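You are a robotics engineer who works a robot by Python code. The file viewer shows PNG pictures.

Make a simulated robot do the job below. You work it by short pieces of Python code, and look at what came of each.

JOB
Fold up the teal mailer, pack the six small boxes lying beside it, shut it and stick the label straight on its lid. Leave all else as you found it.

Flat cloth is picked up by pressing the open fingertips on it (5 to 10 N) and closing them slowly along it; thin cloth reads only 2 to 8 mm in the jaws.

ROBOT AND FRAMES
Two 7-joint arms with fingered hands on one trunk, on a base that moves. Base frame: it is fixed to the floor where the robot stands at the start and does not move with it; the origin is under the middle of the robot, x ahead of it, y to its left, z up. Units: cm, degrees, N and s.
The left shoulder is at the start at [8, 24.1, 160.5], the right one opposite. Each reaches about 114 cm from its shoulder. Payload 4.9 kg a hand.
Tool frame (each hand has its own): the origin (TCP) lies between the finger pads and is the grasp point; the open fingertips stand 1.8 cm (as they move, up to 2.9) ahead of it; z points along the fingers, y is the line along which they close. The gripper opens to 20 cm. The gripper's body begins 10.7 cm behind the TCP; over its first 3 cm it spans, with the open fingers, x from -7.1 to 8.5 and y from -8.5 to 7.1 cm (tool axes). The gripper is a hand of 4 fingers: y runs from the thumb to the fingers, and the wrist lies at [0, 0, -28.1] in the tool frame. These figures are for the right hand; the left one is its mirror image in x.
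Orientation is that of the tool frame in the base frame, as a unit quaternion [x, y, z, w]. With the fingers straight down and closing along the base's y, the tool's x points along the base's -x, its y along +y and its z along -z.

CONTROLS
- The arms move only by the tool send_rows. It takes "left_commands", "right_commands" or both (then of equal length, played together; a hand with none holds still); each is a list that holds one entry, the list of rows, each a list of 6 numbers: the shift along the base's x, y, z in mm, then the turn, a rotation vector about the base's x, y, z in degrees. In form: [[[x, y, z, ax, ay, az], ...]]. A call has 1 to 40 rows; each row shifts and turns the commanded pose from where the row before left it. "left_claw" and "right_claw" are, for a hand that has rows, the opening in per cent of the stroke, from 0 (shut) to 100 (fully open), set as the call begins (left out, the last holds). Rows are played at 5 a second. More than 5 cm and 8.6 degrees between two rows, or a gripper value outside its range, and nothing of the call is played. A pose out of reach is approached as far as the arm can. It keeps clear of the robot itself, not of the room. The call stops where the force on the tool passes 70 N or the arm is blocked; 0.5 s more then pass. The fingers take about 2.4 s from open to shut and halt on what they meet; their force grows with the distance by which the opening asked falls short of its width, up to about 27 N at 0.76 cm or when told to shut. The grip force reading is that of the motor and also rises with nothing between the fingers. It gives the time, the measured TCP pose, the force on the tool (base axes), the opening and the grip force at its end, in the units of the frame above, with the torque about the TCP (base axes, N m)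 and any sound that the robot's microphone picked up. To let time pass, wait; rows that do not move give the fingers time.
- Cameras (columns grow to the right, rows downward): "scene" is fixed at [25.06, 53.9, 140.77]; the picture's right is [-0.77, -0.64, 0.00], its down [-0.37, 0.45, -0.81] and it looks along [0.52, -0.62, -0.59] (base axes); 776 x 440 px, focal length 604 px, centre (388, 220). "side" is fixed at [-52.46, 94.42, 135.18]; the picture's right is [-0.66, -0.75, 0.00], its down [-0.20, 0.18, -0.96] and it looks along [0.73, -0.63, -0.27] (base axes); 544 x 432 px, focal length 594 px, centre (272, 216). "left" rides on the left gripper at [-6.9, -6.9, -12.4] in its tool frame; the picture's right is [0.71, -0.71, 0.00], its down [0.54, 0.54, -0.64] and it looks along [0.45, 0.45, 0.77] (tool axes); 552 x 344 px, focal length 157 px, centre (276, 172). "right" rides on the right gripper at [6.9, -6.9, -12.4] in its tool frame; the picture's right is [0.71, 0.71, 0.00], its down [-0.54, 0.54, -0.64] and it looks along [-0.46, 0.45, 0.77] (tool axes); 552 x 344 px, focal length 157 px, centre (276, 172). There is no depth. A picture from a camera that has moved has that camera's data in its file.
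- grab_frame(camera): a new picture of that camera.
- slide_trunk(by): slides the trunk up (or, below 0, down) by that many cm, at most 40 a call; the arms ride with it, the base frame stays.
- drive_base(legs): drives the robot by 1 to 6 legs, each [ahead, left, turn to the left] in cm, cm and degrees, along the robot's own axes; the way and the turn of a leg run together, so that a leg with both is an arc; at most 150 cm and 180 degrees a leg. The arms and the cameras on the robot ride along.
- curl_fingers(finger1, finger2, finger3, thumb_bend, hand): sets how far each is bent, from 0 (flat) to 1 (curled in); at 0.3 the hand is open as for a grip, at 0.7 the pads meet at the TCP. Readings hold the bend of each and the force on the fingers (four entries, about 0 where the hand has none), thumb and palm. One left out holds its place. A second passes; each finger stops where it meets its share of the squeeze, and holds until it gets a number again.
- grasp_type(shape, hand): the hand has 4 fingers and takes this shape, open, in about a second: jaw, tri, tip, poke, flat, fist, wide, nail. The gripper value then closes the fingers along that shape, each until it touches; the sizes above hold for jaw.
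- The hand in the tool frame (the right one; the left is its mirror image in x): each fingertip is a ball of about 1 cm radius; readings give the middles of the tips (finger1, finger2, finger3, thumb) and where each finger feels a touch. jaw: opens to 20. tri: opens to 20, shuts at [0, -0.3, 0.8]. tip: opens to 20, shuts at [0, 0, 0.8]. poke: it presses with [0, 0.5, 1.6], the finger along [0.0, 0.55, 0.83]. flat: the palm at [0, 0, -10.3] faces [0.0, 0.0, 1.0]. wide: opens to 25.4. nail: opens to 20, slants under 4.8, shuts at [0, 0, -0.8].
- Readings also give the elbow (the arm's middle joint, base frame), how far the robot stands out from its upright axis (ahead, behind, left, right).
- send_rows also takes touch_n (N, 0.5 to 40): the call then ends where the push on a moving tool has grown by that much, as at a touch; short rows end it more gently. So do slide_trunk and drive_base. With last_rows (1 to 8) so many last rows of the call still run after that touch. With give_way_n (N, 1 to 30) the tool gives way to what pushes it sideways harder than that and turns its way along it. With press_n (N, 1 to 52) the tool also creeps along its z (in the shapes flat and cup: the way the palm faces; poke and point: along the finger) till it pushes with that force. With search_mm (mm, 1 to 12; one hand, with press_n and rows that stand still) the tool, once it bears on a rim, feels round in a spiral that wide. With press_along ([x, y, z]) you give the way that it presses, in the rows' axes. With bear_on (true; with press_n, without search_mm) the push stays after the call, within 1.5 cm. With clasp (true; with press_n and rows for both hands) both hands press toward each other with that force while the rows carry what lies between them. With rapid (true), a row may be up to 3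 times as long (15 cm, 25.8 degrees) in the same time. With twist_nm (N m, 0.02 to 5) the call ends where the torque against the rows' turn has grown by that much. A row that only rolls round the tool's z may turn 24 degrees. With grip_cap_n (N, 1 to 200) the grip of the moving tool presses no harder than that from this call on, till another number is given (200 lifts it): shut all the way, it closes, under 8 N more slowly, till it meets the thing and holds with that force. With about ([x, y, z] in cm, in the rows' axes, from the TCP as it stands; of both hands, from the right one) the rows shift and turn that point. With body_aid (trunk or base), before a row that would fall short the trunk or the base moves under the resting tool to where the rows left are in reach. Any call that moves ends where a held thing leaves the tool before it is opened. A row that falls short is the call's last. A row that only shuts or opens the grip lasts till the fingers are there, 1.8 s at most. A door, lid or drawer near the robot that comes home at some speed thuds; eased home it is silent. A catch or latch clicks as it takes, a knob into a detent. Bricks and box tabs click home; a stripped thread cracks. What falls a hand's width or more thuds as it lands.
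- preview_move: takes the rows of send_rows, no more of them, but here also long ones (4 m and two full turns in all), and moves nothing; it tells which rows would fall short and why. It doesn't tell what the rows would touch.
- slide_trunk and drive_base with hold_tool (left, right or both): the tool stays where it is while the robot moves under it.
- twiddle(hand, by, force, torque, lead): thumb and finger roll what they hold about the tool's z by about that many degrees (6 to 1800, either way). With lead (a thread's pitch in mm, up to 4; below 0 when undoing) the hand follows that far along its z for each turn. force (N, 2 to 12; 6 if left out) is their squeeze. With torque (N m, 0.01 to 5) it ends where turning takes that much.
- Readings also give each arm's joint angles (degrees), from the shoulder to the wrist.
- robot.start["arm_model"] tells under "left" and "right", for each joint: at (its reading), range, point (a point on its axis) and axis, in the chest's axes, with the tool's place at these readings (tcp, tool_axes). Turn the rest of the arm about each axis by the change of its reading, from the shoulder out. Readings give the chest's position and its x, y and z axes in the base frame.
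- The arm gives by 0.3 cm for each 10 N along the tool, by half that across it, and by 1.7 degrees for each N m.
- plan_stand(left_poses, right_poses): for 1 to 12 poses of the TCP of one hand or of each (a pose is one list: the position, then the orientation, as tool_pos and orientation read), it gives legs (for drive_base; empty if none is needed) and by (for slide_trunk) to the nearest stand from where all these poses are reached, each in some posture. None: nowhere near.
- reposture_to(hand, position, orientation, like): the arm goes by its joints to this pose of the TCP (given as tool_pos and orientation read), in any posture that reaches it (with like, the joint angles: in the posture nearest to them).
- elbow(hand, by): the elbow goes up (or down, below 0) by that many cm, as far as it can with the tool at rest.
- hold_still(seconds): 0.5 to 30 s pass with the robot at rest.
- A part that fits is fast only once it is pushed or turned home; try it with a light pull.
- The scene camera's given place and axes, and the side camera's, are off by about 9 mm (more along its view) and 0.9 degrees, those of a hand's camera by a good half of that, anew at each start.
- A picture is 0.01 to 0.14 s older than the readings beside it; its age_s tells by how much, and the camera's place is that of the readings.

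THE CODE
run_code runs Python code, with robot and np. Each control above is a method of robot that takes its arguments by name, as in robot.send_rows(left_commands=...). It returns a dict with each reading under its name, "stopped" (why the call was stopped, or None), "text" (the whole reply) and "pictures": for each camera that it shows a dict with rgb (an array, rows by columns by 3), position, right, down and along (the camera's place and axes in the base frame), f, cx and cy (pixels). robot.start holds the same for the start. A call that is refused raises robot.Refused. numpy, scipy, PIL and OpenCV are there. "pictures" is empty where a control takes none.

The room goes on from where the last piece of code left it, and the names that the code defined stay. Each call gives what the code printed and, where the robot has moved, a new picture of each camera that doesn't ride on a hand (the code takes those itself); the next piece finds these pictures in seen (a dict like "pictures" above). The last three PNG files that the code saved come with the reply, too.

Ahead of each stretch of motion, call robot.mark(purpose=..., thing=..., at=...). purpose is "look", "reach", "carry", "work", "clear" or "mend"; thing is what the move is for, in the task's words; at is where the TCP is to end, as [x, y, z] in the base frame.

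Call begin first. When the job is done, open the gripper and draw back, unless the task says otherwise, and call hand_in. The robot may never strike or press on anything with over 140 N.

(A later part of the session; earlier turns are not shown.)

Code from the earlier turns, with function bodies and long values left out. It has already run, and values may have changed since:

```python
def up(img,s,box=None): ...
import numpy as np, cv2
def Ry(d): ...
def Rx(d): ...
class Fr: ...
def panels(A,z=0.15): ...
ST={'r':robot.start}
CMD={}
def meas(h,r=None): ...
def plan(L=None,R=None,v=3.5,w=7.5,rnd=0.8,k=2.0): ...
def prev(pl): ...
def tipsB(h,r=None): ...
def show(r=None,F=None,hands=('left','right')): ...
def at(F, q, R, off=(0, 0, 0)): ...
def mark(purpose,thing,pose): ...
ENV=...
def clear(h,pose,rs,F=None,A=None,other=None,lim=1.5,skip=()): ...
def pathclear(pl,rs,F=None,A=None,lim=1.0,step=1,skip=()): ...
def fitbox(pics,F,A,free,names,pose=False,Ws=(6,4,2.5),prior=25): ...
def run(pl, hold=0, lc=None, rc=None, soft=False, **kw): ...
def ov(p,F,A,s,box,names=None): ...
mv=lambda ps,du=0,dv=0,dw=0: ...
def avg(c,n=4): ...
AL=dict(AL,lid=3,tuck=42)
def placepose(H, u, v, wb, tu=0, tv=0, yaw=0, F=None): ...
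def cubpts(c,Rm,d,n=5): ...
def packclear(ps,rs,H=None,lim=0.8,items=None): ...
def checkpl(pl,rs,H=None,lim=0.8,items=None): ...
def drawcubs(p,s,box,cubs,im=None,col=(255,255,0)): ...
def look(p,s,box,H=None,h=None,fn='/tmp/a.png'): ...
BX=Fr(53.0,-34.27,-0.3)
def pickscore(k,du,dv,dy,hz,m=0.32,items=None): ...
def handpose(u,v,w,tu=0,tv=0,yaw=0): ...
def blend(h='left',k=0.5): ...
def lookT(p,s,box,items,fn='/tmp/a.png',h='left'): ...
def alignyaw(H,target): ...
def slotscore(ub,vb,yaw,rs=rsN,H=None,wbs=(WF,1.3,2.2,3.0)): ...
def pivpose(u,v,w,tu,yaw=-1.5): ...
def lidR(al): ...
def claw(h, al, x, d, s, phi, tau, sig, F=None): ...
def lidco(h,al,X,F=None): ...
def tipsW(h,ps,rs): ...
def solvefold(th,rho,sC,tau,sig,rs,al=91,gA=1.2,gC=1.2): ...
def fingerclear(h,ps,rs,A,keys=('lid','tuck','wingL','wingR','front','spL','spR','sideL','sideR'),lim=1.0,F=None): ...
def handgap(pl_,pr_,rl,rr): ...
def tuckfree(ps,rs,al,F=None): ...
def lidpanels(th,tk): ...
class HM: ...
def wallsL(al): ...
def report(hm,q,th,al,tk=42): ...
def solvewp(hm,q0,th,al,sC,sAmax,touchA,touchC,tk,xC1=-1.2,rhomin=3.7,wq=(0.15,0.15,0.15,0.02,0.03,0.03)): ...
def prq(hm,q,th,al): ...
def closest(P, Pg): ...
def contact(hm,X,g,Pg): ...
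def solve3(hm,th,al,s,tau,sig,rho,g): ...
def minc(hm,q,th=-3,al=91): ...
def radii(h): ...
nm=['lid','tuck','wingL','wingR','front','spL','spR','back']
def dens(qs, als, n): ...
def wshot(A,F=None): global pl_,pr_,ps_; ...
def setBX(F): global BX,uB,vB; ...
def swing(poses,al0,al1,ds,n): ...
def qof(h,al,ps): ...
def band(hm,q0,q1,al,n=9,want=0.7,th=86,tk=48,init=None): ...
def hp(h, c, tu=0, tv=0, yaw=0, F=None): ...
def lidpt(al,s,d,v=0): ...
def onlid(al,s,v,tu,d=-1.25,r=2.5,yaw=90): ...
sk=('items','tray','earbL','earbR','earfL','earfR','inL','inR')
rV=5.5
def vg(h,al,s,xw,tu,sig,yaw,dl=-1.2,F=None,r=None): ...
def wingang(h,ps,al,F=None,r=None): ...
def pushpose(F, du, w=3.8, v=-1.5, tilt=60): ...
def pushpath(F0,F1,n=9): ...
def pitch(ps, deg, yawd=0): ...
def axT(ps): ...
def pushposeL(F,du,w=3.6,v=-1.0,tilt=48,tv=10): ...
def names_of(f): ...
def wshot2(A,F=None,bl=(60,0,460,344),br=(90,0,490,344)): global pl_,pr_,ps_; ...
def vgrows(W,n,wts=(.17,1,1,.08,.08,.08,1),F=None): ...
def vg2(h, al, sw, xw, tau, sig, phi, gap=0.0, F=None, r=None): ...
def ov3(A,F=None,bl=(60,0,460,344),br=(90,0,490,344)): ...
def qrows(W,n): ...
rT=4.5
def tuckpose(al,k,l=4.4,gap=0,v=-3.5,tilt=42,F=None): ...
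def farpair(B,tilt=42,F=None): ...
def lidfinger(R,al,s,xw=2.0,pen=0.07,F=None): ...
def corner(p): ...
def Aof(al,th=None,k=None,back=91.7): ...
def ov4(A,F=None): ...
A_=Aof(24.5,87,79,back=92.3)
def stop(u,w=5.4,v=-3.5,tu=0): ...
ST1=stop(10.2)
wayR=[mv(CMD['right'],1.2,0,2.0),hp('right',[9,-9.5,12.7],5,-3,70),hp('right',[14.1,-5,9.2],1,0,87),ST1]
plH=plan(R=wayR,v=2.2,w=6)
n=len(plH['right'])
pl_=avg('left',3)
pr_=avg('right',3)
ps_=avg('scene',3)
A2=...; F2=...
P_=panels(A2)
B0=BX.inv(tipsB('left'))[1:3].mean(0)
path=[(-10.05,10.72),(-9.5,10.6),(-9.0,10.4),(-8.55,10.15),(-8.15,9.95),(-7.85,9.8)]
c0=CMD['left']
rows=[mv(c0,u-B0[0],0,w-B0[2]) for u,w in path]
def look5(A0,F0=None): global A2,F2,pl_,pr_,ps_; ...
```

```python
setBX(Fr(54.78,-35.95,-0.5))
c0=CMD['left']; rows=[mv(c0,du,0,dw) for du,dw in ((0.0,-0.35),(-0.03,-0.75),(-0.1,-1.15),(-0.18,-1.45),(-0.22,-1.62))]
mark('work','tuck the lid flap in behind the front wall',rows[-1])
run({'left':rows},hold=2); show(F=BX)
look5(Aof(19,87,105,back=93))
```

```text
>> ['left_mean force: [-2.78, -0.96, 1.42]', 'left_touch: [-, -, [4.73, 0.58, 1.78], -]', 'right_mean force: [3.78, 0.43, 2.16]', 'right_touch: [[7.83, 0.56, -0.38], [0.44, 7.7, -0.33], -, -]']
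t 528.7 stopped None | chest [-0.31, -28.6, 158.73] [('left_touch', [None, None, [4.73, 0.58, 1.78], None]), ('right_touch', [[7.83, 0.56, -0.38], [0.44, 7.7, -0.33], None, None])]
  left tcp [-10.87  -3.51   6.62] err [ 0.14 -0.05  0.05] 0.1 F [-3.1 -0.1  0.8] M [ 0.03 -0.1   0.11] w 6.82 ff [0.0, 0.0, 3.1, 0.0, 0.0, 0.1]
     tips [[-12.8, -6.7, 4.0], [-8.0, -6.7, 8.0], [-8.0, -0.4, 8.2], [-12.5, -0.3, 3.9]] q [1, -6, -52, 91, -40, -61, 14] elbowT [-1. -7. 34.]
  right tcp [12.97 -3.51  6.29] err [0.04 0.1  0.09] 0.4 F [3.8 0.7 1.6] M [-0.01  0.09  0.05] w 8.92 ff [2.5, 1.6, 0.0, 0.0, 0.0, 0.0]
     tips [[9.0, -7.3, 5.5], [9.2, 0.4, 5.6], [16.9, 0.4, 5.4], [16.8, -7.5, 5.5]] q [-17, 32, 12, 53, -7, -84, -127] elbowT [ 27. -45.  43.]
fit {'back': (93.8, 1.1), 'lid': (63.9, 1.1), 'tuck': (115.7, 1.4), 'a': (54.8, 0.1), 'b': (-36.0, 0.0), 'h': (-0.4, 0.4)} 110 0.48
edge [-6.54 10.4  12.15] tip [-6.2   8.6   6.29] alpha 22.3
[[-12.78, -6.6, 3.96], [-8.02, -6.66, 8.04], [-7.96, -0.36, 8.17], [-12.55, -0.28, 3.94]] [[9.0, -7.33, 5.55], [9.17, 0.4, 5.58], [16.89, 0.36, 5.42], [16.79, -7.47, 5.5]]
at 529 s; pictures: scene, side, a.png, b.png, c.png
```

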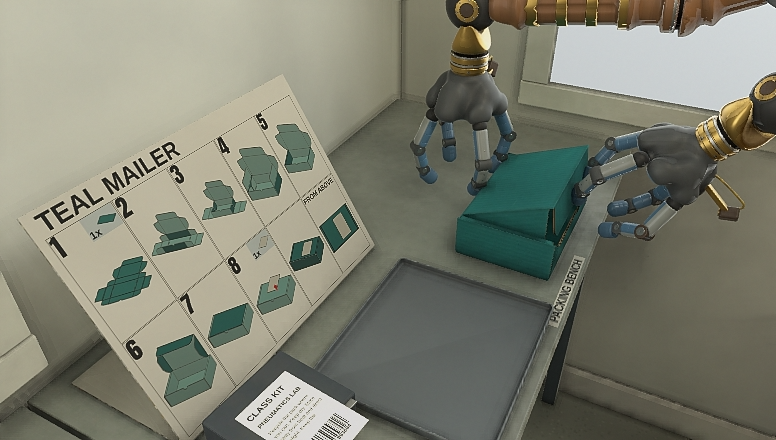

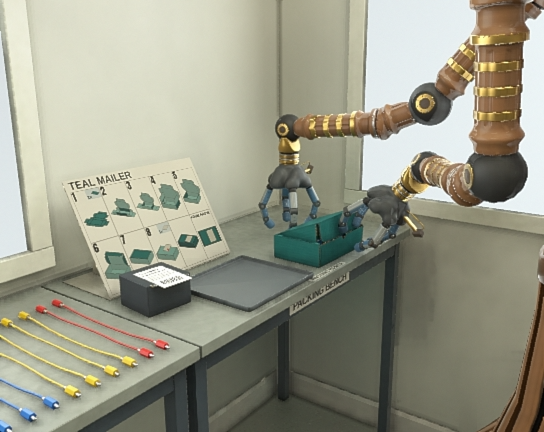

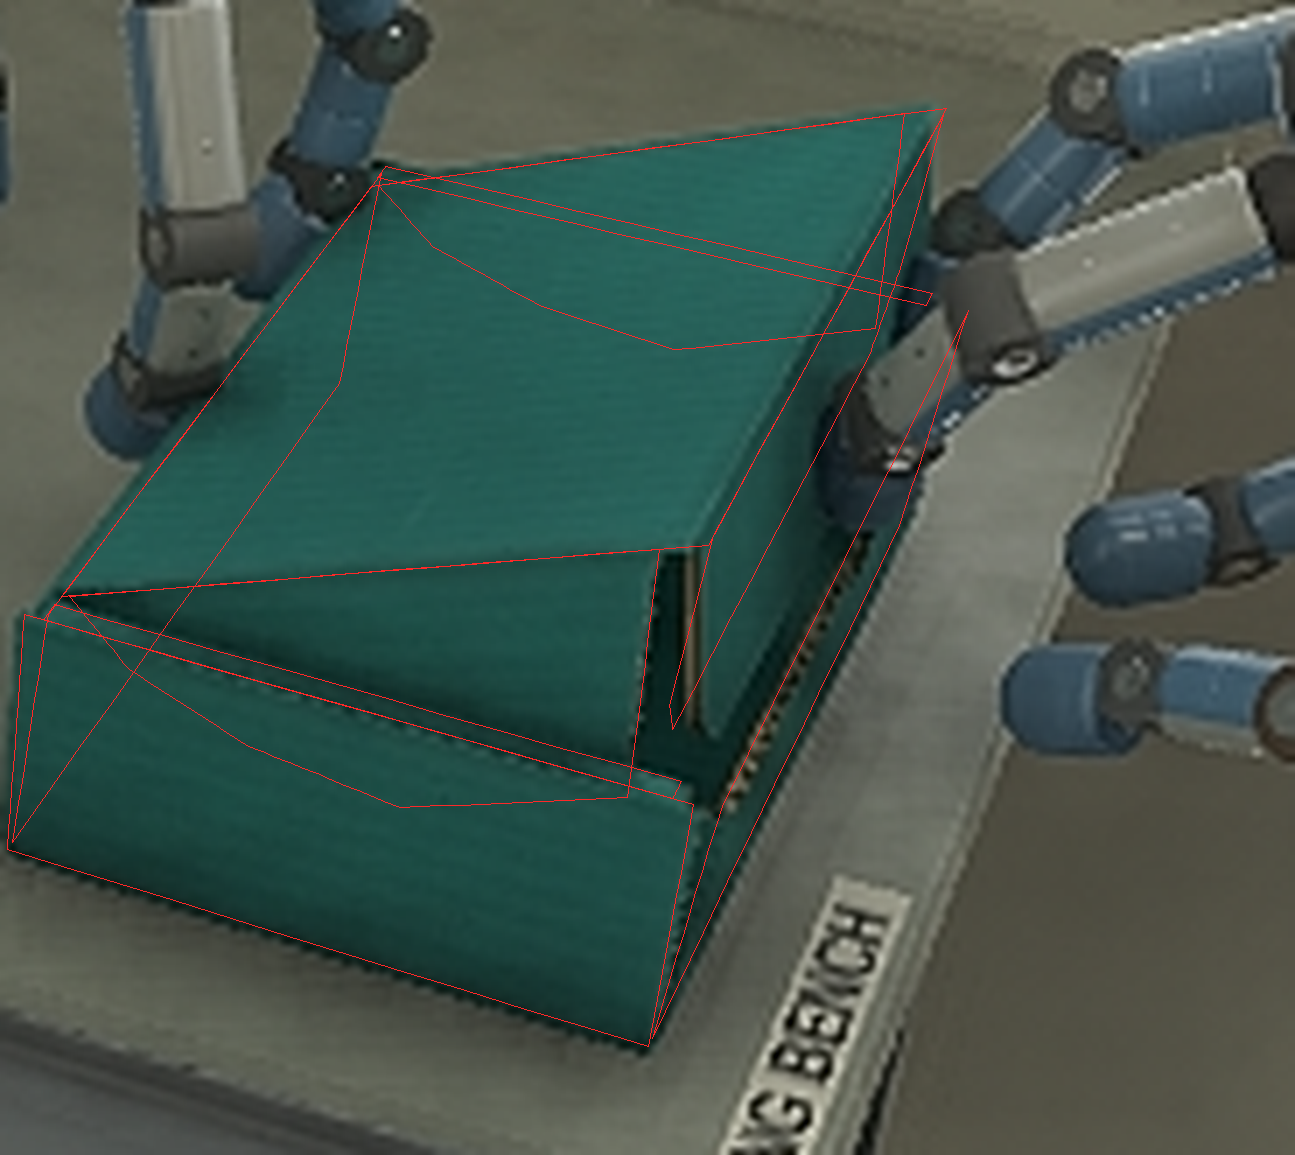

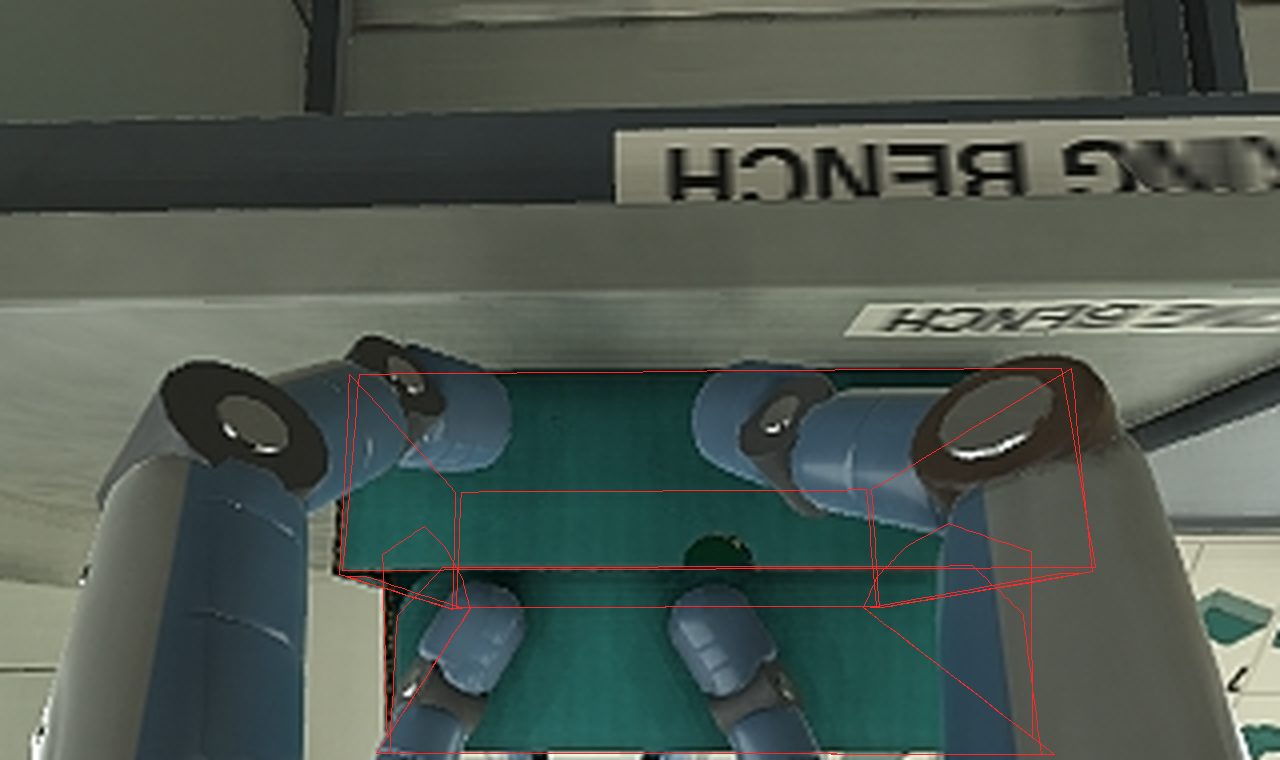

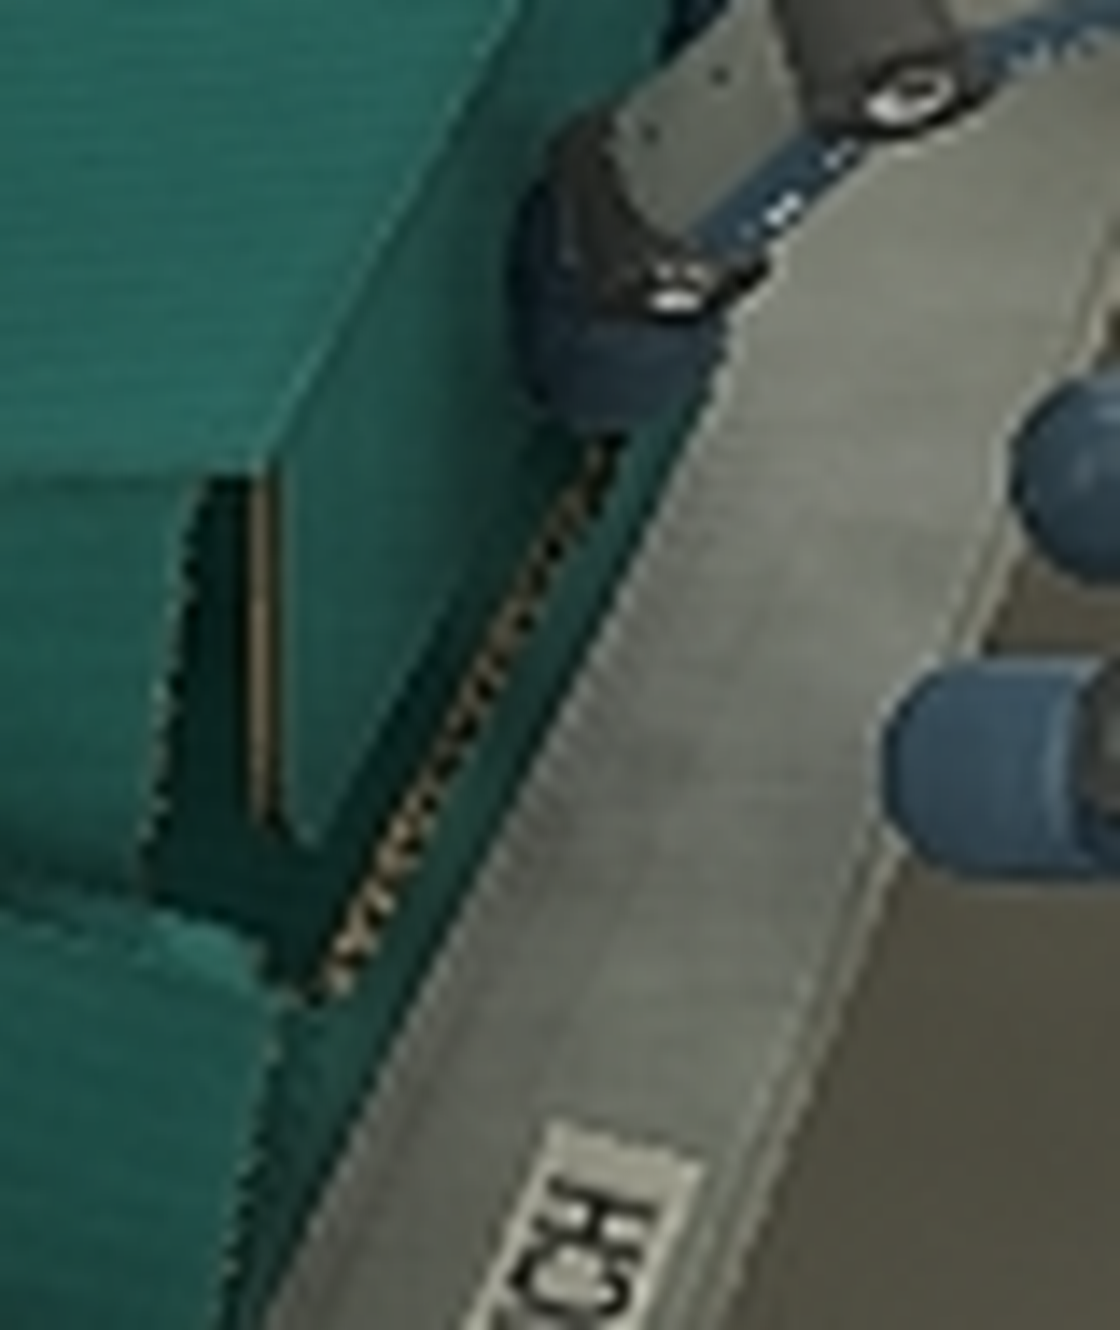

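```python
c0=CMD['left']
rows=[mv(c0,0.2,0,-0.05),mv(c0,0.4,0,-0.15)]
run({'left':rows})
c0=CMD['left']; rows=[mv(c0,0.02*i,0,-0.14*i) for i in range(1,7)]
r=run({'left':rows},touch_n=5); print(r['stopped'])
r=robot.hold_still(seconds=0.5); ST['r']=r; show(F=BX)
p,R=meas('left'); print([None if t is None else BX.inv(p+R@t).round(2) for t in r['left_touch']], r.get('left_mean force'),r.get('right_mean force'))
look5(Aof(21.5,87,112,back=93))
```

```text
>> ['left_touch: [-, -, [5.18, 0.5, 1.43], -]', 'right_touch: [[7.8, 0.57, -0.38], [0.6, 7.67, -0.29], -, -]']
  >> ['left_touch: [-, [-0.48, 4.12, 1.08], [5.2, 0.6, 1.46], -]', 'right_touch: [[7.83, 0.48, -0.37], [0.47, 7.84, -0.41], -, -]']
None
t 531.7 stopped None | chest [-0.34, -28.59, 158.73] [('left_touch', [None, [-0.35, 4.16, 1.06], [5.31, 0.53, 1.44], None]), ('right_touch', [[7.84, 0.46, -0.35], [0.48, 7.73, -0.4], None, None])]
  left tcp [-10.51  -3.64   5.84] err [-0.03 -0.19  0.26] 0.4 F [-3.1  0.5  4.1] M [-0.12 -0.14  0.13] w 6.9 ff [0.0, 3.3, 3.2, 0.0, 0.0, 0.1]
     tips [[-12.4, -6.8, 3.2], [-7.5, -6.8, 7.3], [-7.6, -0.5, 7.4], [-12.2, -0.5, 3.1]] q [1, -5, -52, 89, -40, -60, 16] elbowT [-0. -7. 34.]
  right tcp [12.95 -3.51  6.3 ] err [0.02 0.1  0.1 ] 0.4 F [ 3.2 -0.1  2. ] M [0.03 0.15 0.11] w 8.86 ff [2.3, 1.6, 0.1, 0.0, 0.0, 0.0]
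     tips [[9.0, -7.3, 5.6], [9.1, 0.5, 5.5], [16.9, 0.4, 5.4], [16.8, -7.5, 5.5]] q [-17, 32, 12, 53, -7, -84, -127] elbowT [ 27. -45.  43.]
[None, array([-7.85, -6.86,  6.88]), array([-6.45, -0.31,  7.55]), None] [-3.07, -0.38, 3.19] [3.06, -0.01, 2.21]
fit {'back': (93.6, 1.1), 'lid': (64.2, 1.1), 'tuck': (117.2, 1.5), 'a': (54.7, 0.1), 'b': (-36.0, 0.0), 'h': (-0.6, 0.3)} 103 0.42
edge [-6.53 10.4  12.12] tip [-6.02  8.6   6.28] alpha 22.2
[[-12.35, -6.78, 3.18], [-7.49, -6.75, 7.35], [-7.56, -0.51, 7.39], [-12.15, -0.46, 3.14]] [[9.05, -7.29, 5.56], [9.12, 0.51, 5.49], [16.9, 0.45, 5.43], [16.85, -7.39, 5.51]]
at 532 s; pictures: scene, side, a.png, b.png, c.png
```

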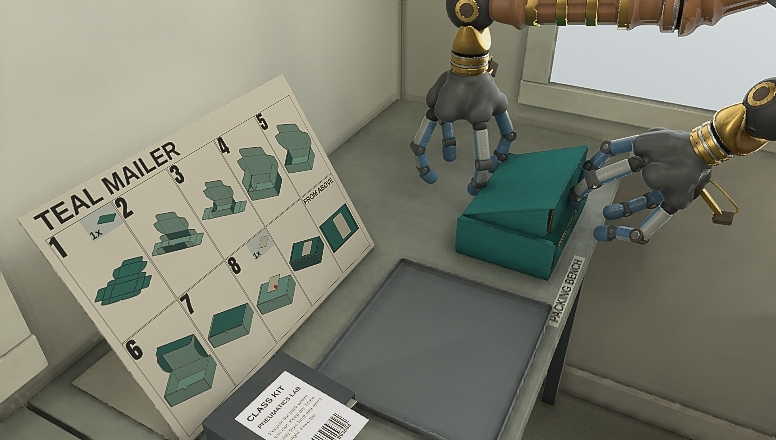

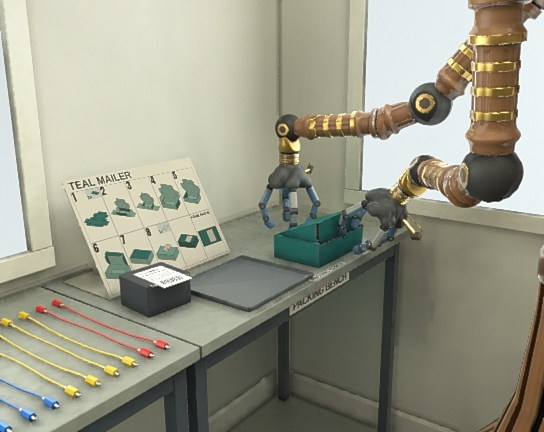

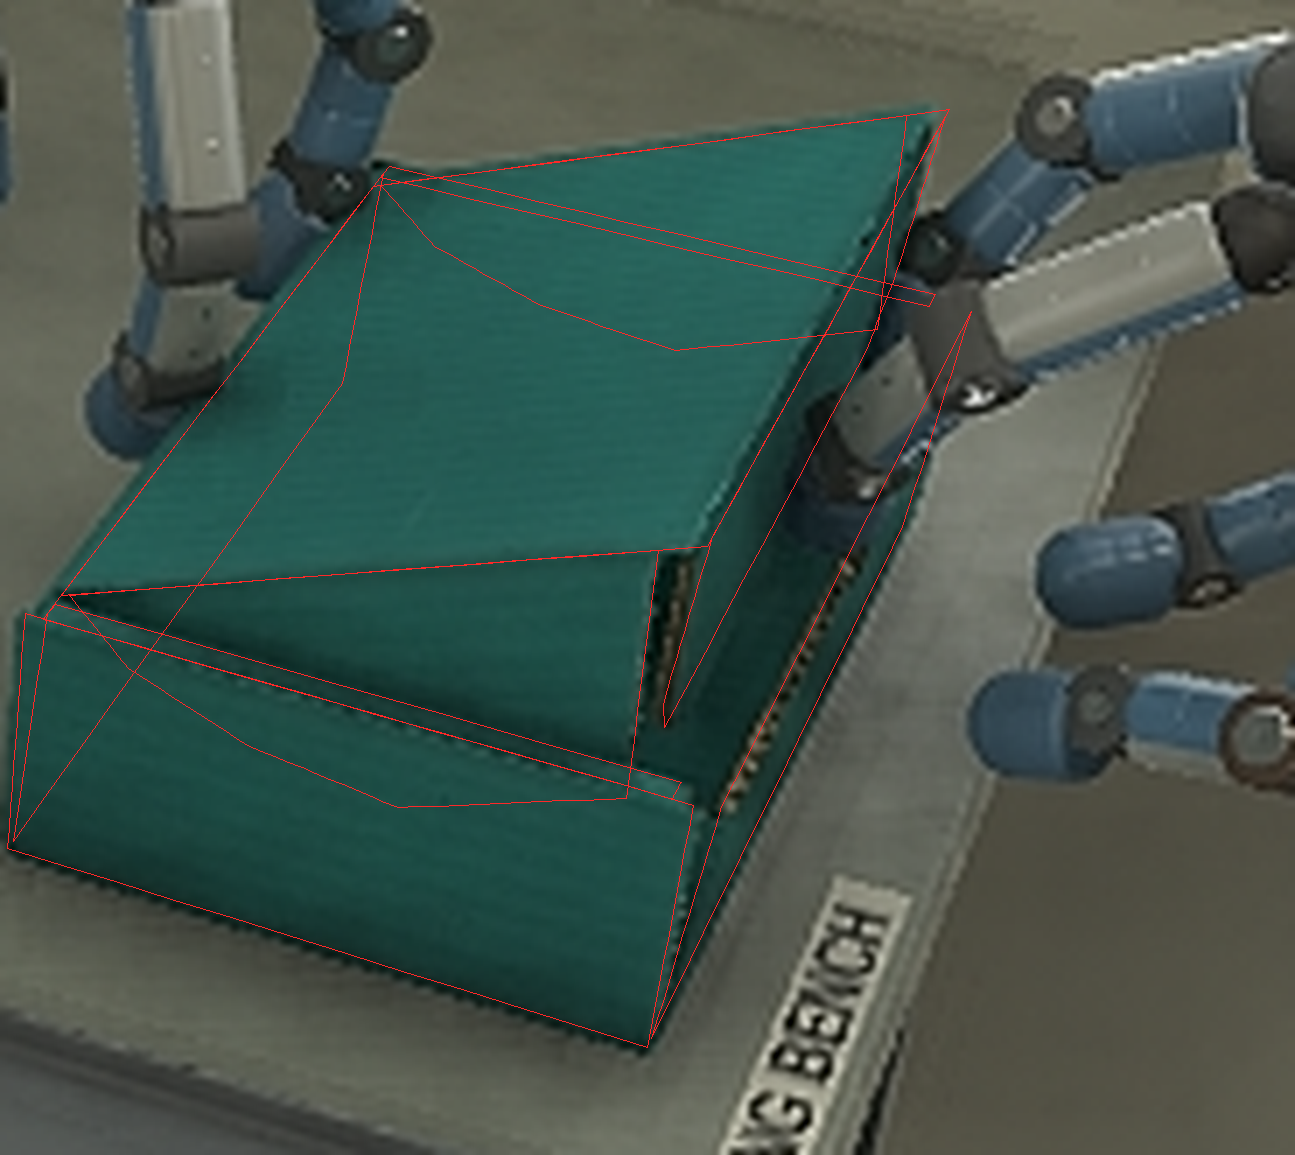

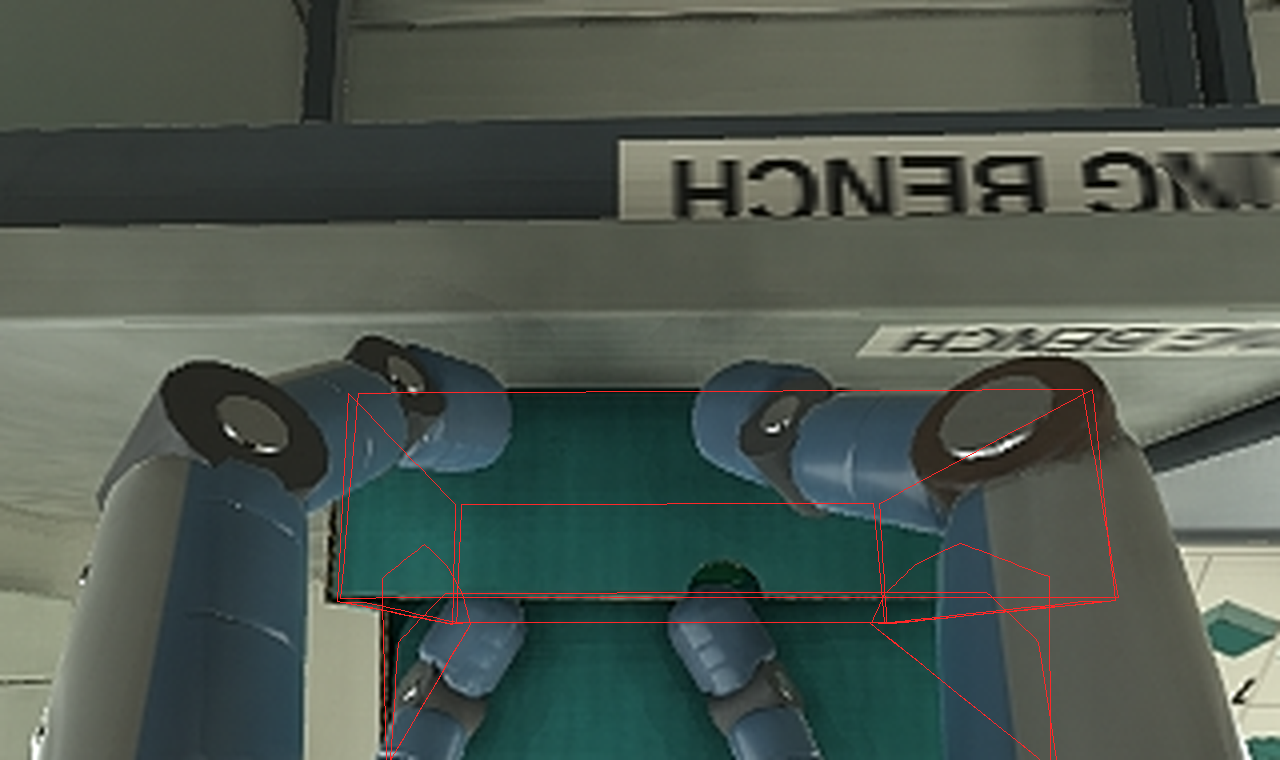

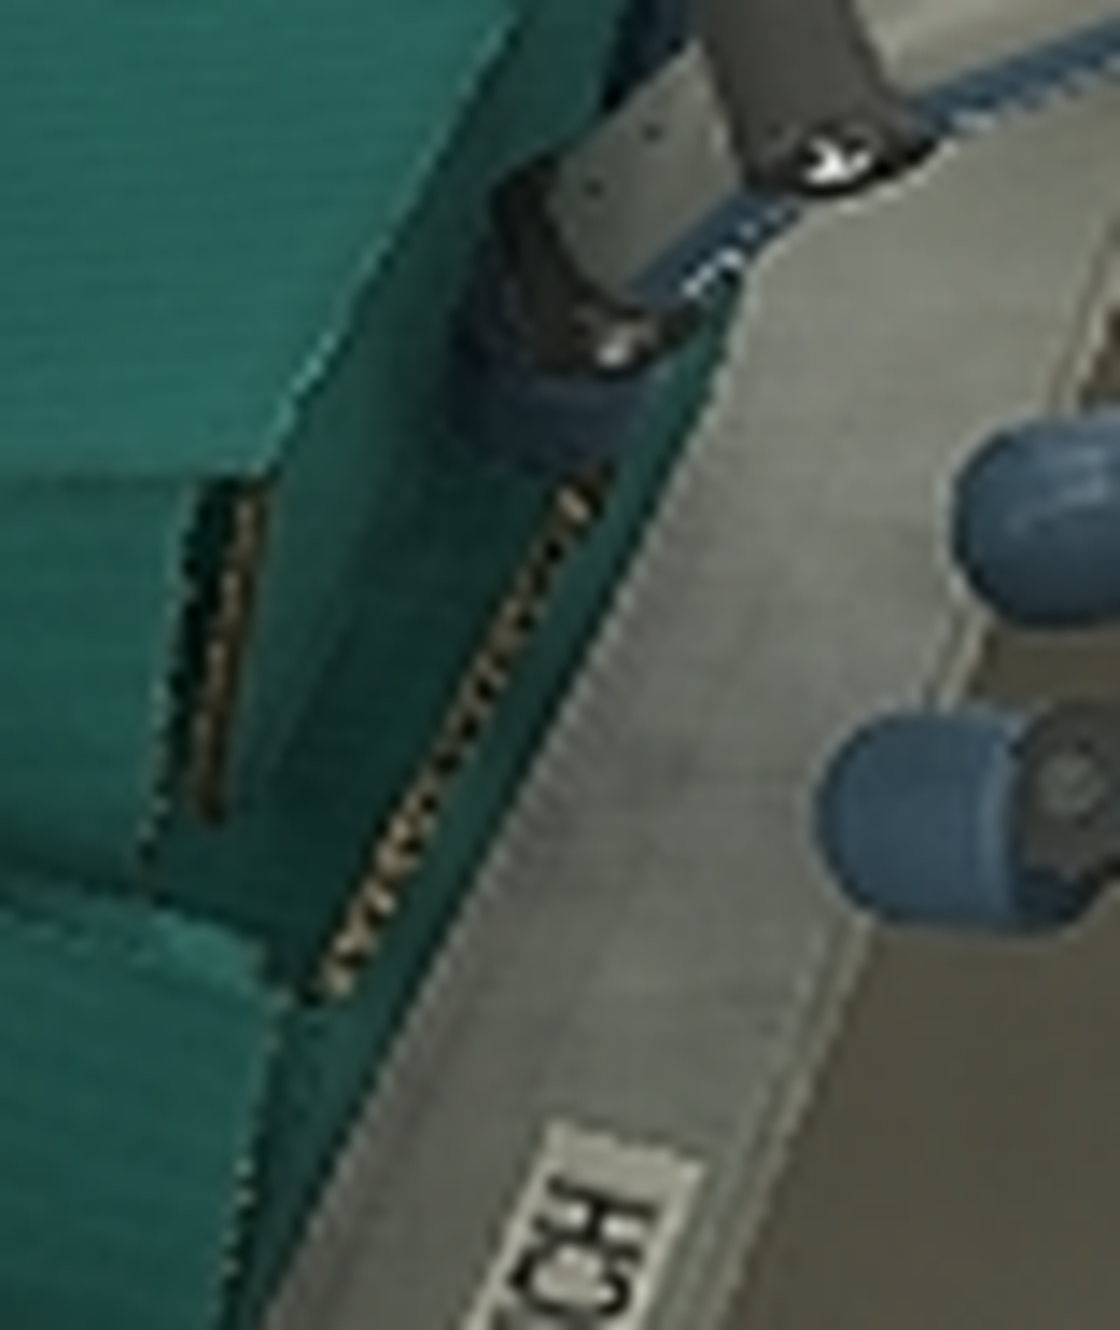

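```python
import inspect
print(AL); print(sk)
look5(Aof(22,None,115))
show(F=BX)
print(A2)
```

```text
{'back': 88, 'front': 85.5, 'lid': 28, 'sideL': 90, 'spL': 90, 'inL': 90, 'earbL': 90, 'earfL': 90, 'sideR': 90, 'spR': 90, 'inR': 90, 'earbR': 90, 'earfR': 90, 'tuck': 43, 'wingL': 87, 'wingR': 87}
('items', 'tray', 'earbL', 'earbR', 'earfL', 'earfR', 'inL', 'inR')
fit {'back': (93.7, 1.1), 'lid': (64.1, 1.1), 'tuck': (117.5, 1.3), 'a': (54.8, 0.1), 'b': (-36.0, 0.0), 'h': (-0.5, 0.3)} 106 0.43
edge [-6.54 10.4  12.12] tip [-6.    8.6   6.28] alpha 22.2
[[-12.36, -6.78, 3.18], [-7.5, -6.75, 7.35], [-7.57, -0.51, 7.39], [-12.16, -0.45, 3.14]] [[9.04, -7.29, 5.56], [9.11, 0.5, 5.49], [16.89, 0.43, 5.43], [16.83, -7.4, 5.51]]
t 531.7 stopped None | chest [-0.34, -28.59, 158.73] [('left_touch', [None, [-0.35, 4.16, 1.06], [5.31, 0.53, 1.44], None]), ('right_touch', [[7.84, 0.46, -0.35], [0.48, 7.73, -0.4], None, None])]
  left tcp [-10.51  -3.64   5.84] err [-0.03 -0.19  0.26] 0.4 F [-3.1  0.5  4.1] M [-0.12 -0.14  0.13] w 6.9 ff [0.0, 3.3, 3.2, 0.0, 0.0, 0.1]
     tips [[-12.4, -6.8, 3.2], [-7.5, -6.8, 7.3], [-7.6, -0.5, 7.4], [-12.2, -0.5, 3.1]] q [1, -5, -52, 89, -40, -60, 16] elbowT [-0. -7. 34.]
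  right tcp [12.95 -3.51  6.3 ] err [0.02 0.1  0.1 ] 0.4 F [ 3.2 -0.1  2. ] M [0.03 0.15 0.11] w 8.86 ff [2.3, 1.6, 0.1, 0.0, 0.0, 0.0]
     tips [[9.0, -7.3, 5.6], [9.1, 0.5, 5.5], [16.9, 0.4, 5.4], [16.8, -7.5, 5.5]] q [-17, 32, 12, 53, -7, -84, -127] elbowT [ 27. -45.  43.]
{'back': 93.67194209740632, 'front': 85.5, 'lid': 64.0907637115196, 'sideL': 90.0, 'spL': 90.0, 'inL': 90.0, 'earbL': 90.0, 'earfL': 90.0, 'sideR': 90.0, 'spR': 90.0, 'inR': 90.0, 'earbR': 90.0, 'earfR': 90.0, 'tuck': 117.506528206992, 'wingL': 87.0, 'wingR': 87.0}
at 532 s; pictures: a.png, b.png, c.png
```

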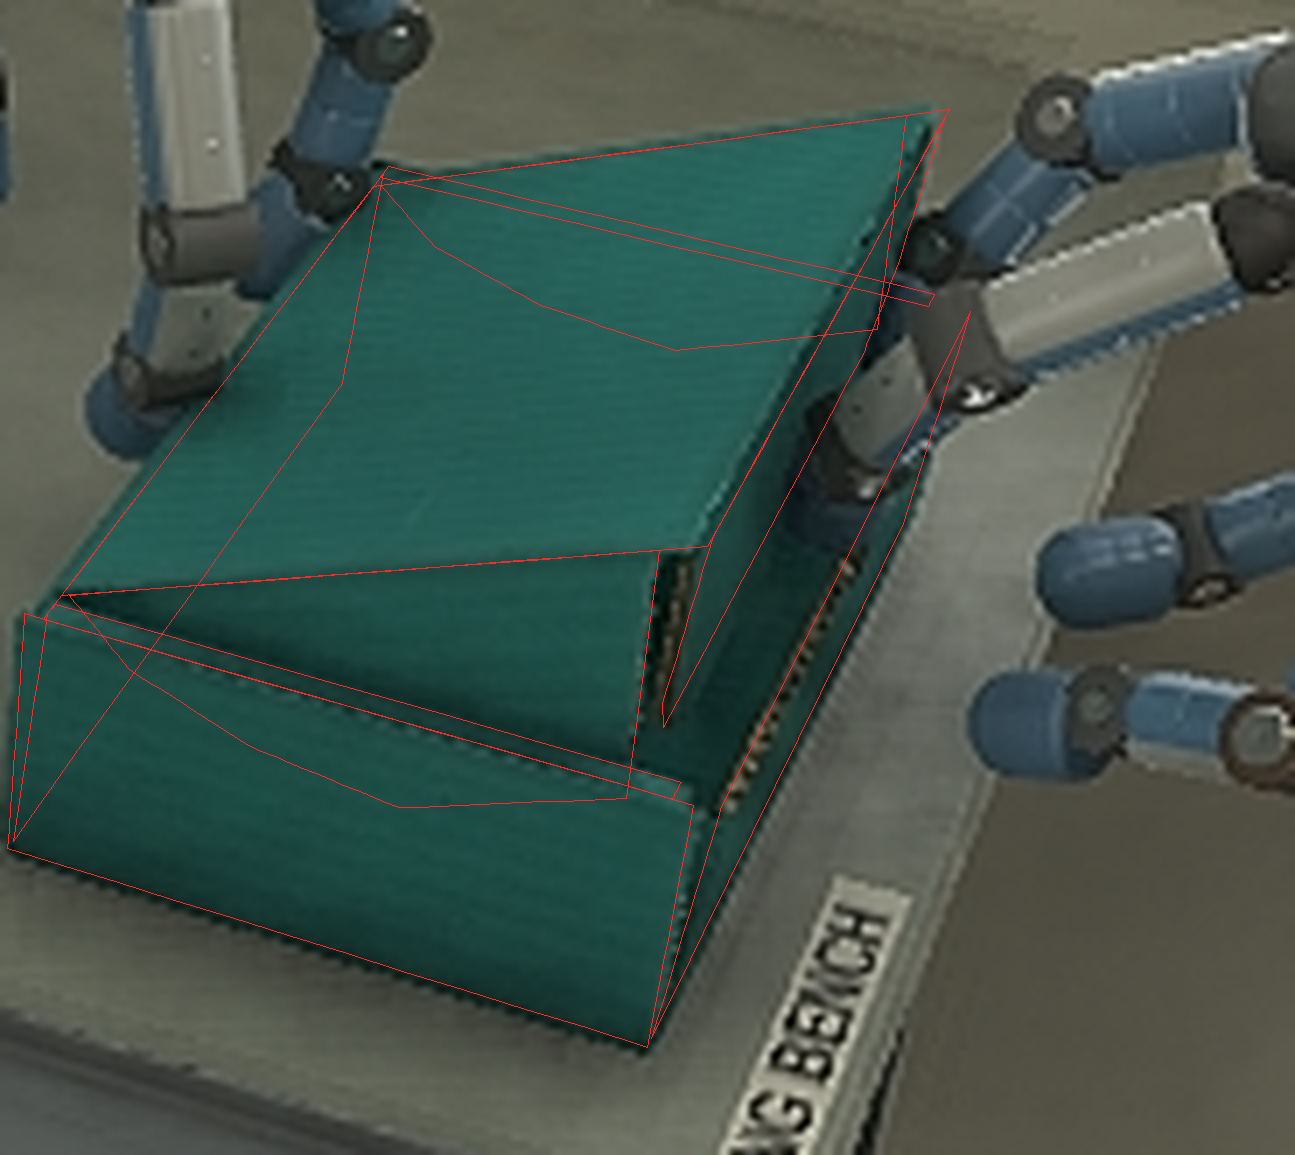

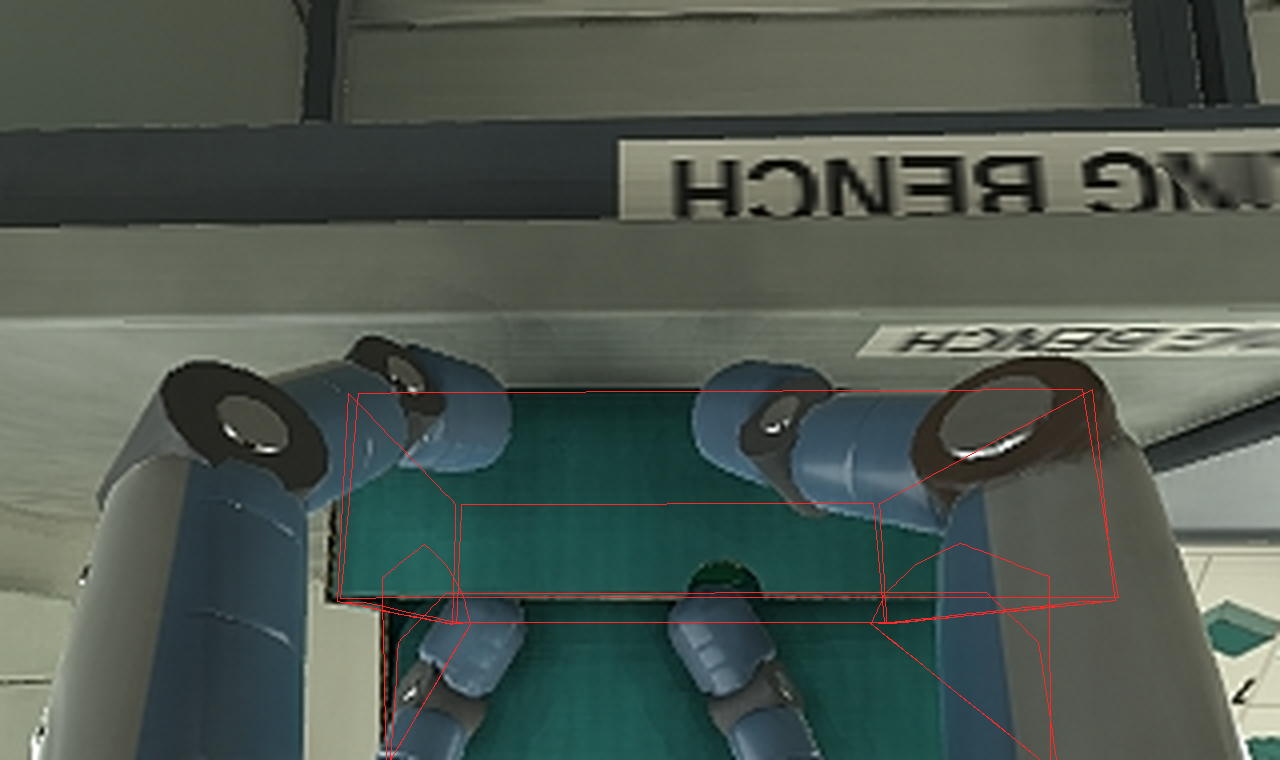

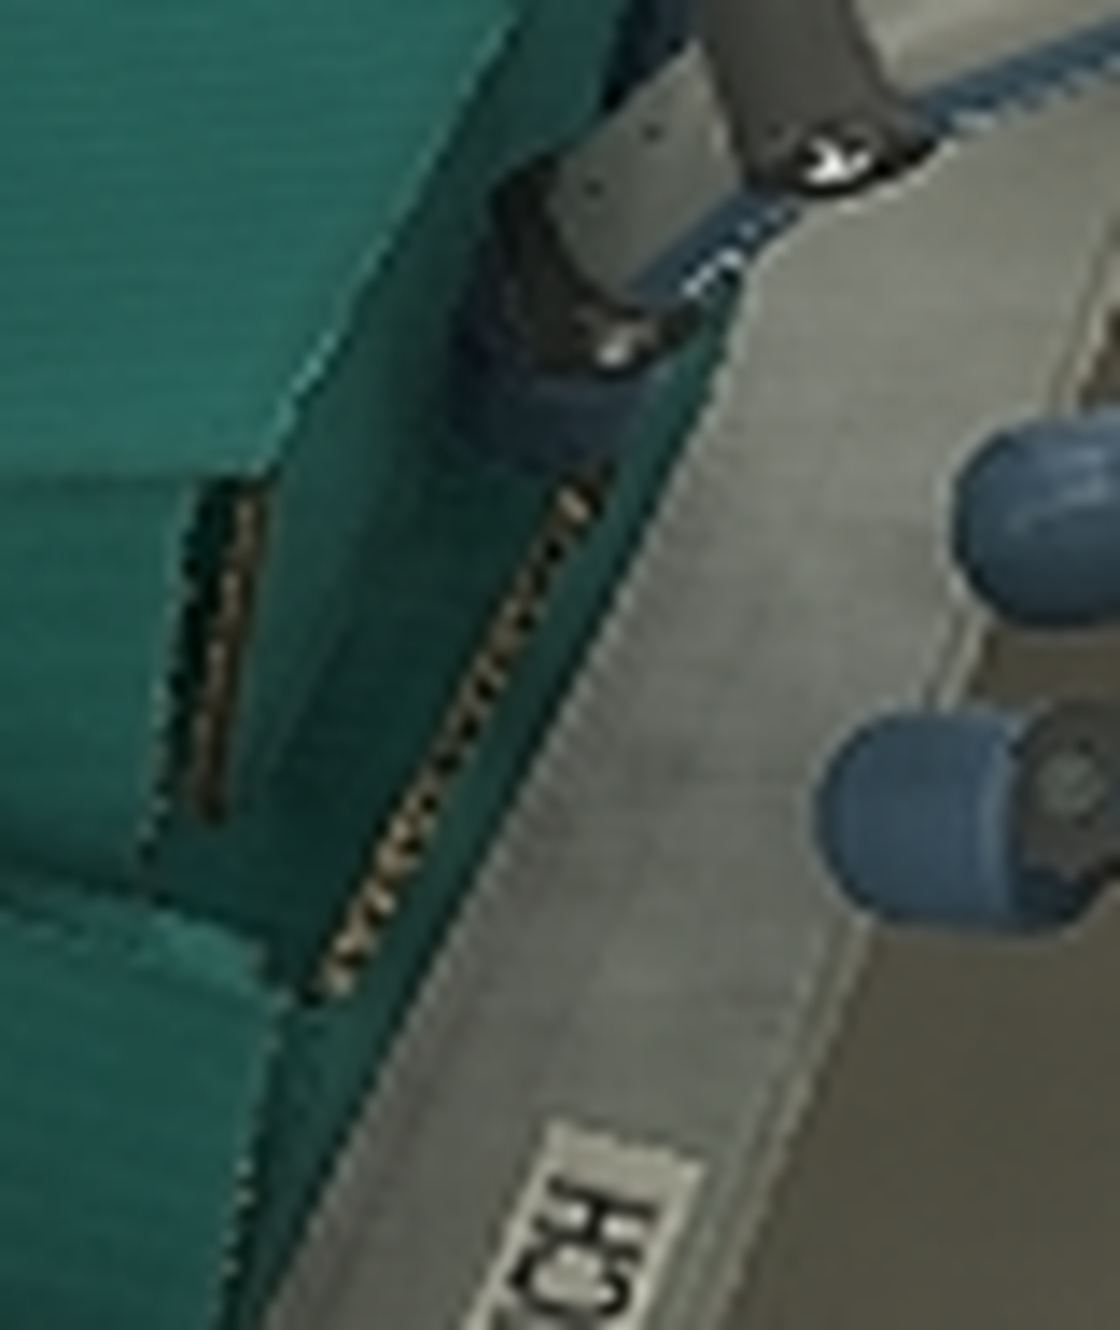

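```python
def rotabout(ps,q,Rl,F=None):
    F=F or BX
    c=np.array(F(np.array(q,float))) if callable(F) else None
    return c
print([m for m in dir(BX) if not m.startswith('_')])
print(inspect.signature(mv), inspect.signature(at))
print(CMD['left'][0], BX.inv(CMD['left'][0]))
print(ENV.keys() if isinstance(ENV,dict) else type(ENV))
print(ENV['items'] if isinstance(ENV,dict) and 'items' in ENV else '')
```

```text
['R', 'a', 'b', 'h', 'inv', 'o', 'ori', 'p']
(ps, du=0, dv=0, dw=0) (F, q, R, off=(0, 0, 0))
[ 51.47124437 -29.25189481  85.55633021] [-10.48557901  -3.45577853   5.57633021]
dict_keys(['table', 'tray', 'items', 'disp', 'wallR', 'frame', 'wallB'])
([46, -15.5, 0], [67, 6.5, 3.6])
at 532 s; pictures: none, as the robot has not moved
```

```python
def rotabout(ps,q,Rl,F=None):
    F=F or BX
    c=F.p(np.array(q,float)); Rw=F.R@Rl@F.R.T
    return (c+Rw@(ps[0]-c),Rw@ps[1])
print(BX.p(np.array([0,0,0.])),BX.R.round(3))
L0=CMD['left']
L1=mv(rotabout(L0,(-7.5,-6.75,7.35),Rx(-4.0)),0,0,-0.12)
print(BX.inv(L1[0]))
pl={'left':[mv(rotabout(L0,(-7.5,-6.75,7.35),Rx(-4.0*t)),0,0,-0.12*t) for t in (0.25,0.5,0.75,1)]}
mark('work','mailer tuck',L1)
r=run(pl,hold=2)
show(F=BX)
look5(Aof(21,None,117))
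```

```text
[ 61.05735085 -23.77500382  79.98      ] [[ 0.98  -0.199  0.   ]
 [ 0.199  0.98   0.   ]
 [ 0.     0.     1.   ]]
[-10.48557901  -3.58752804   5.2308575 ]
  >> ['left_mean force: [-1.69, 0.1, 4.42]', 'left_touch: [-, [-0.6, 3.93, 1.03], [4.91, 0.5, 1.33], -]', 'right_mean force: [2.87, 0.27, 2.5]', 'right_touch: [[7.82, 0.56, -0.45], [0.5, 7.81, -0.37], -, -]']
t 533.3 stopped None | chest [-0.35, -28.58, 158.73] [('left_touch', [None, [-0.6, 3.93, 1.03], [4.91, 0.5, 1.33], None]), ('right_touch', [[7.82, 0.56, -0.45], [0.5, 7.81, -0.37], None, None])]
  left tcp [-10.36  -3.53   5.46] err [0.13 0.06 0.23] 0.5 F [-0.5  0.8  4.7] M [-0.08 -0.15  0.12] w 6.89 ff [0.0, 3.3, 3.2, 0.0, 0.0, 0.1]
     tips [[-12.2, -6.9, 3.0], [-7.6, -6.6, 7.3], [-7.3, -0.4, 6.7], [-12.0, -0.6, 2.5]] q [2, -7, -50, 90, -39, -55, 15] elbowT [-2. -7. 34.]
  right tcp [12.94 -3.51  6.31] err [0.01 0.1  0.11] 0.4 F [ 2.6 -0.7  3.4] M [-0.02  0.18  0.09] w 8.91 ff [3.0, 1.0, 0.0, 0.0, 0.1, 0.0]
     tips [[9.0, -7.3, 5.6], [9.1, 0.5, 5.5], [16.9, 0.4, 5.4], [16.8, -7.5, 5.5]] q [-17, 32, 12, 53, -7, -84, -127] elbowT [ 27. -45.  43.]
fit {'back': (93.5, 1.1), 'lid': (64.1, 1.1), 'tuck': (116.8, 1.2), 'a': (54.8, 0.1), 'b': (-36.0, 0.0), 'h': (-0.6, 0.4)} 99 0.38
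edge [-6.5  10.4  12.17] tip [-6.05  8.6   6.31] alpha 22.4
[[-12.2, -6.85, 3.03], [-7.54, -6.57, 7.27], [-7.32, -0.33, 6.7], [-11.99, -0.55, 2.54]] [[9.03, -7.28, 5.57], [9.1, 0.51, 5.5], [16.88, 0.45, 5.44], [16.83, -7.38, 5.52]]
at 533 s; pictures: scene, side, a.png, b.png, c.png
```

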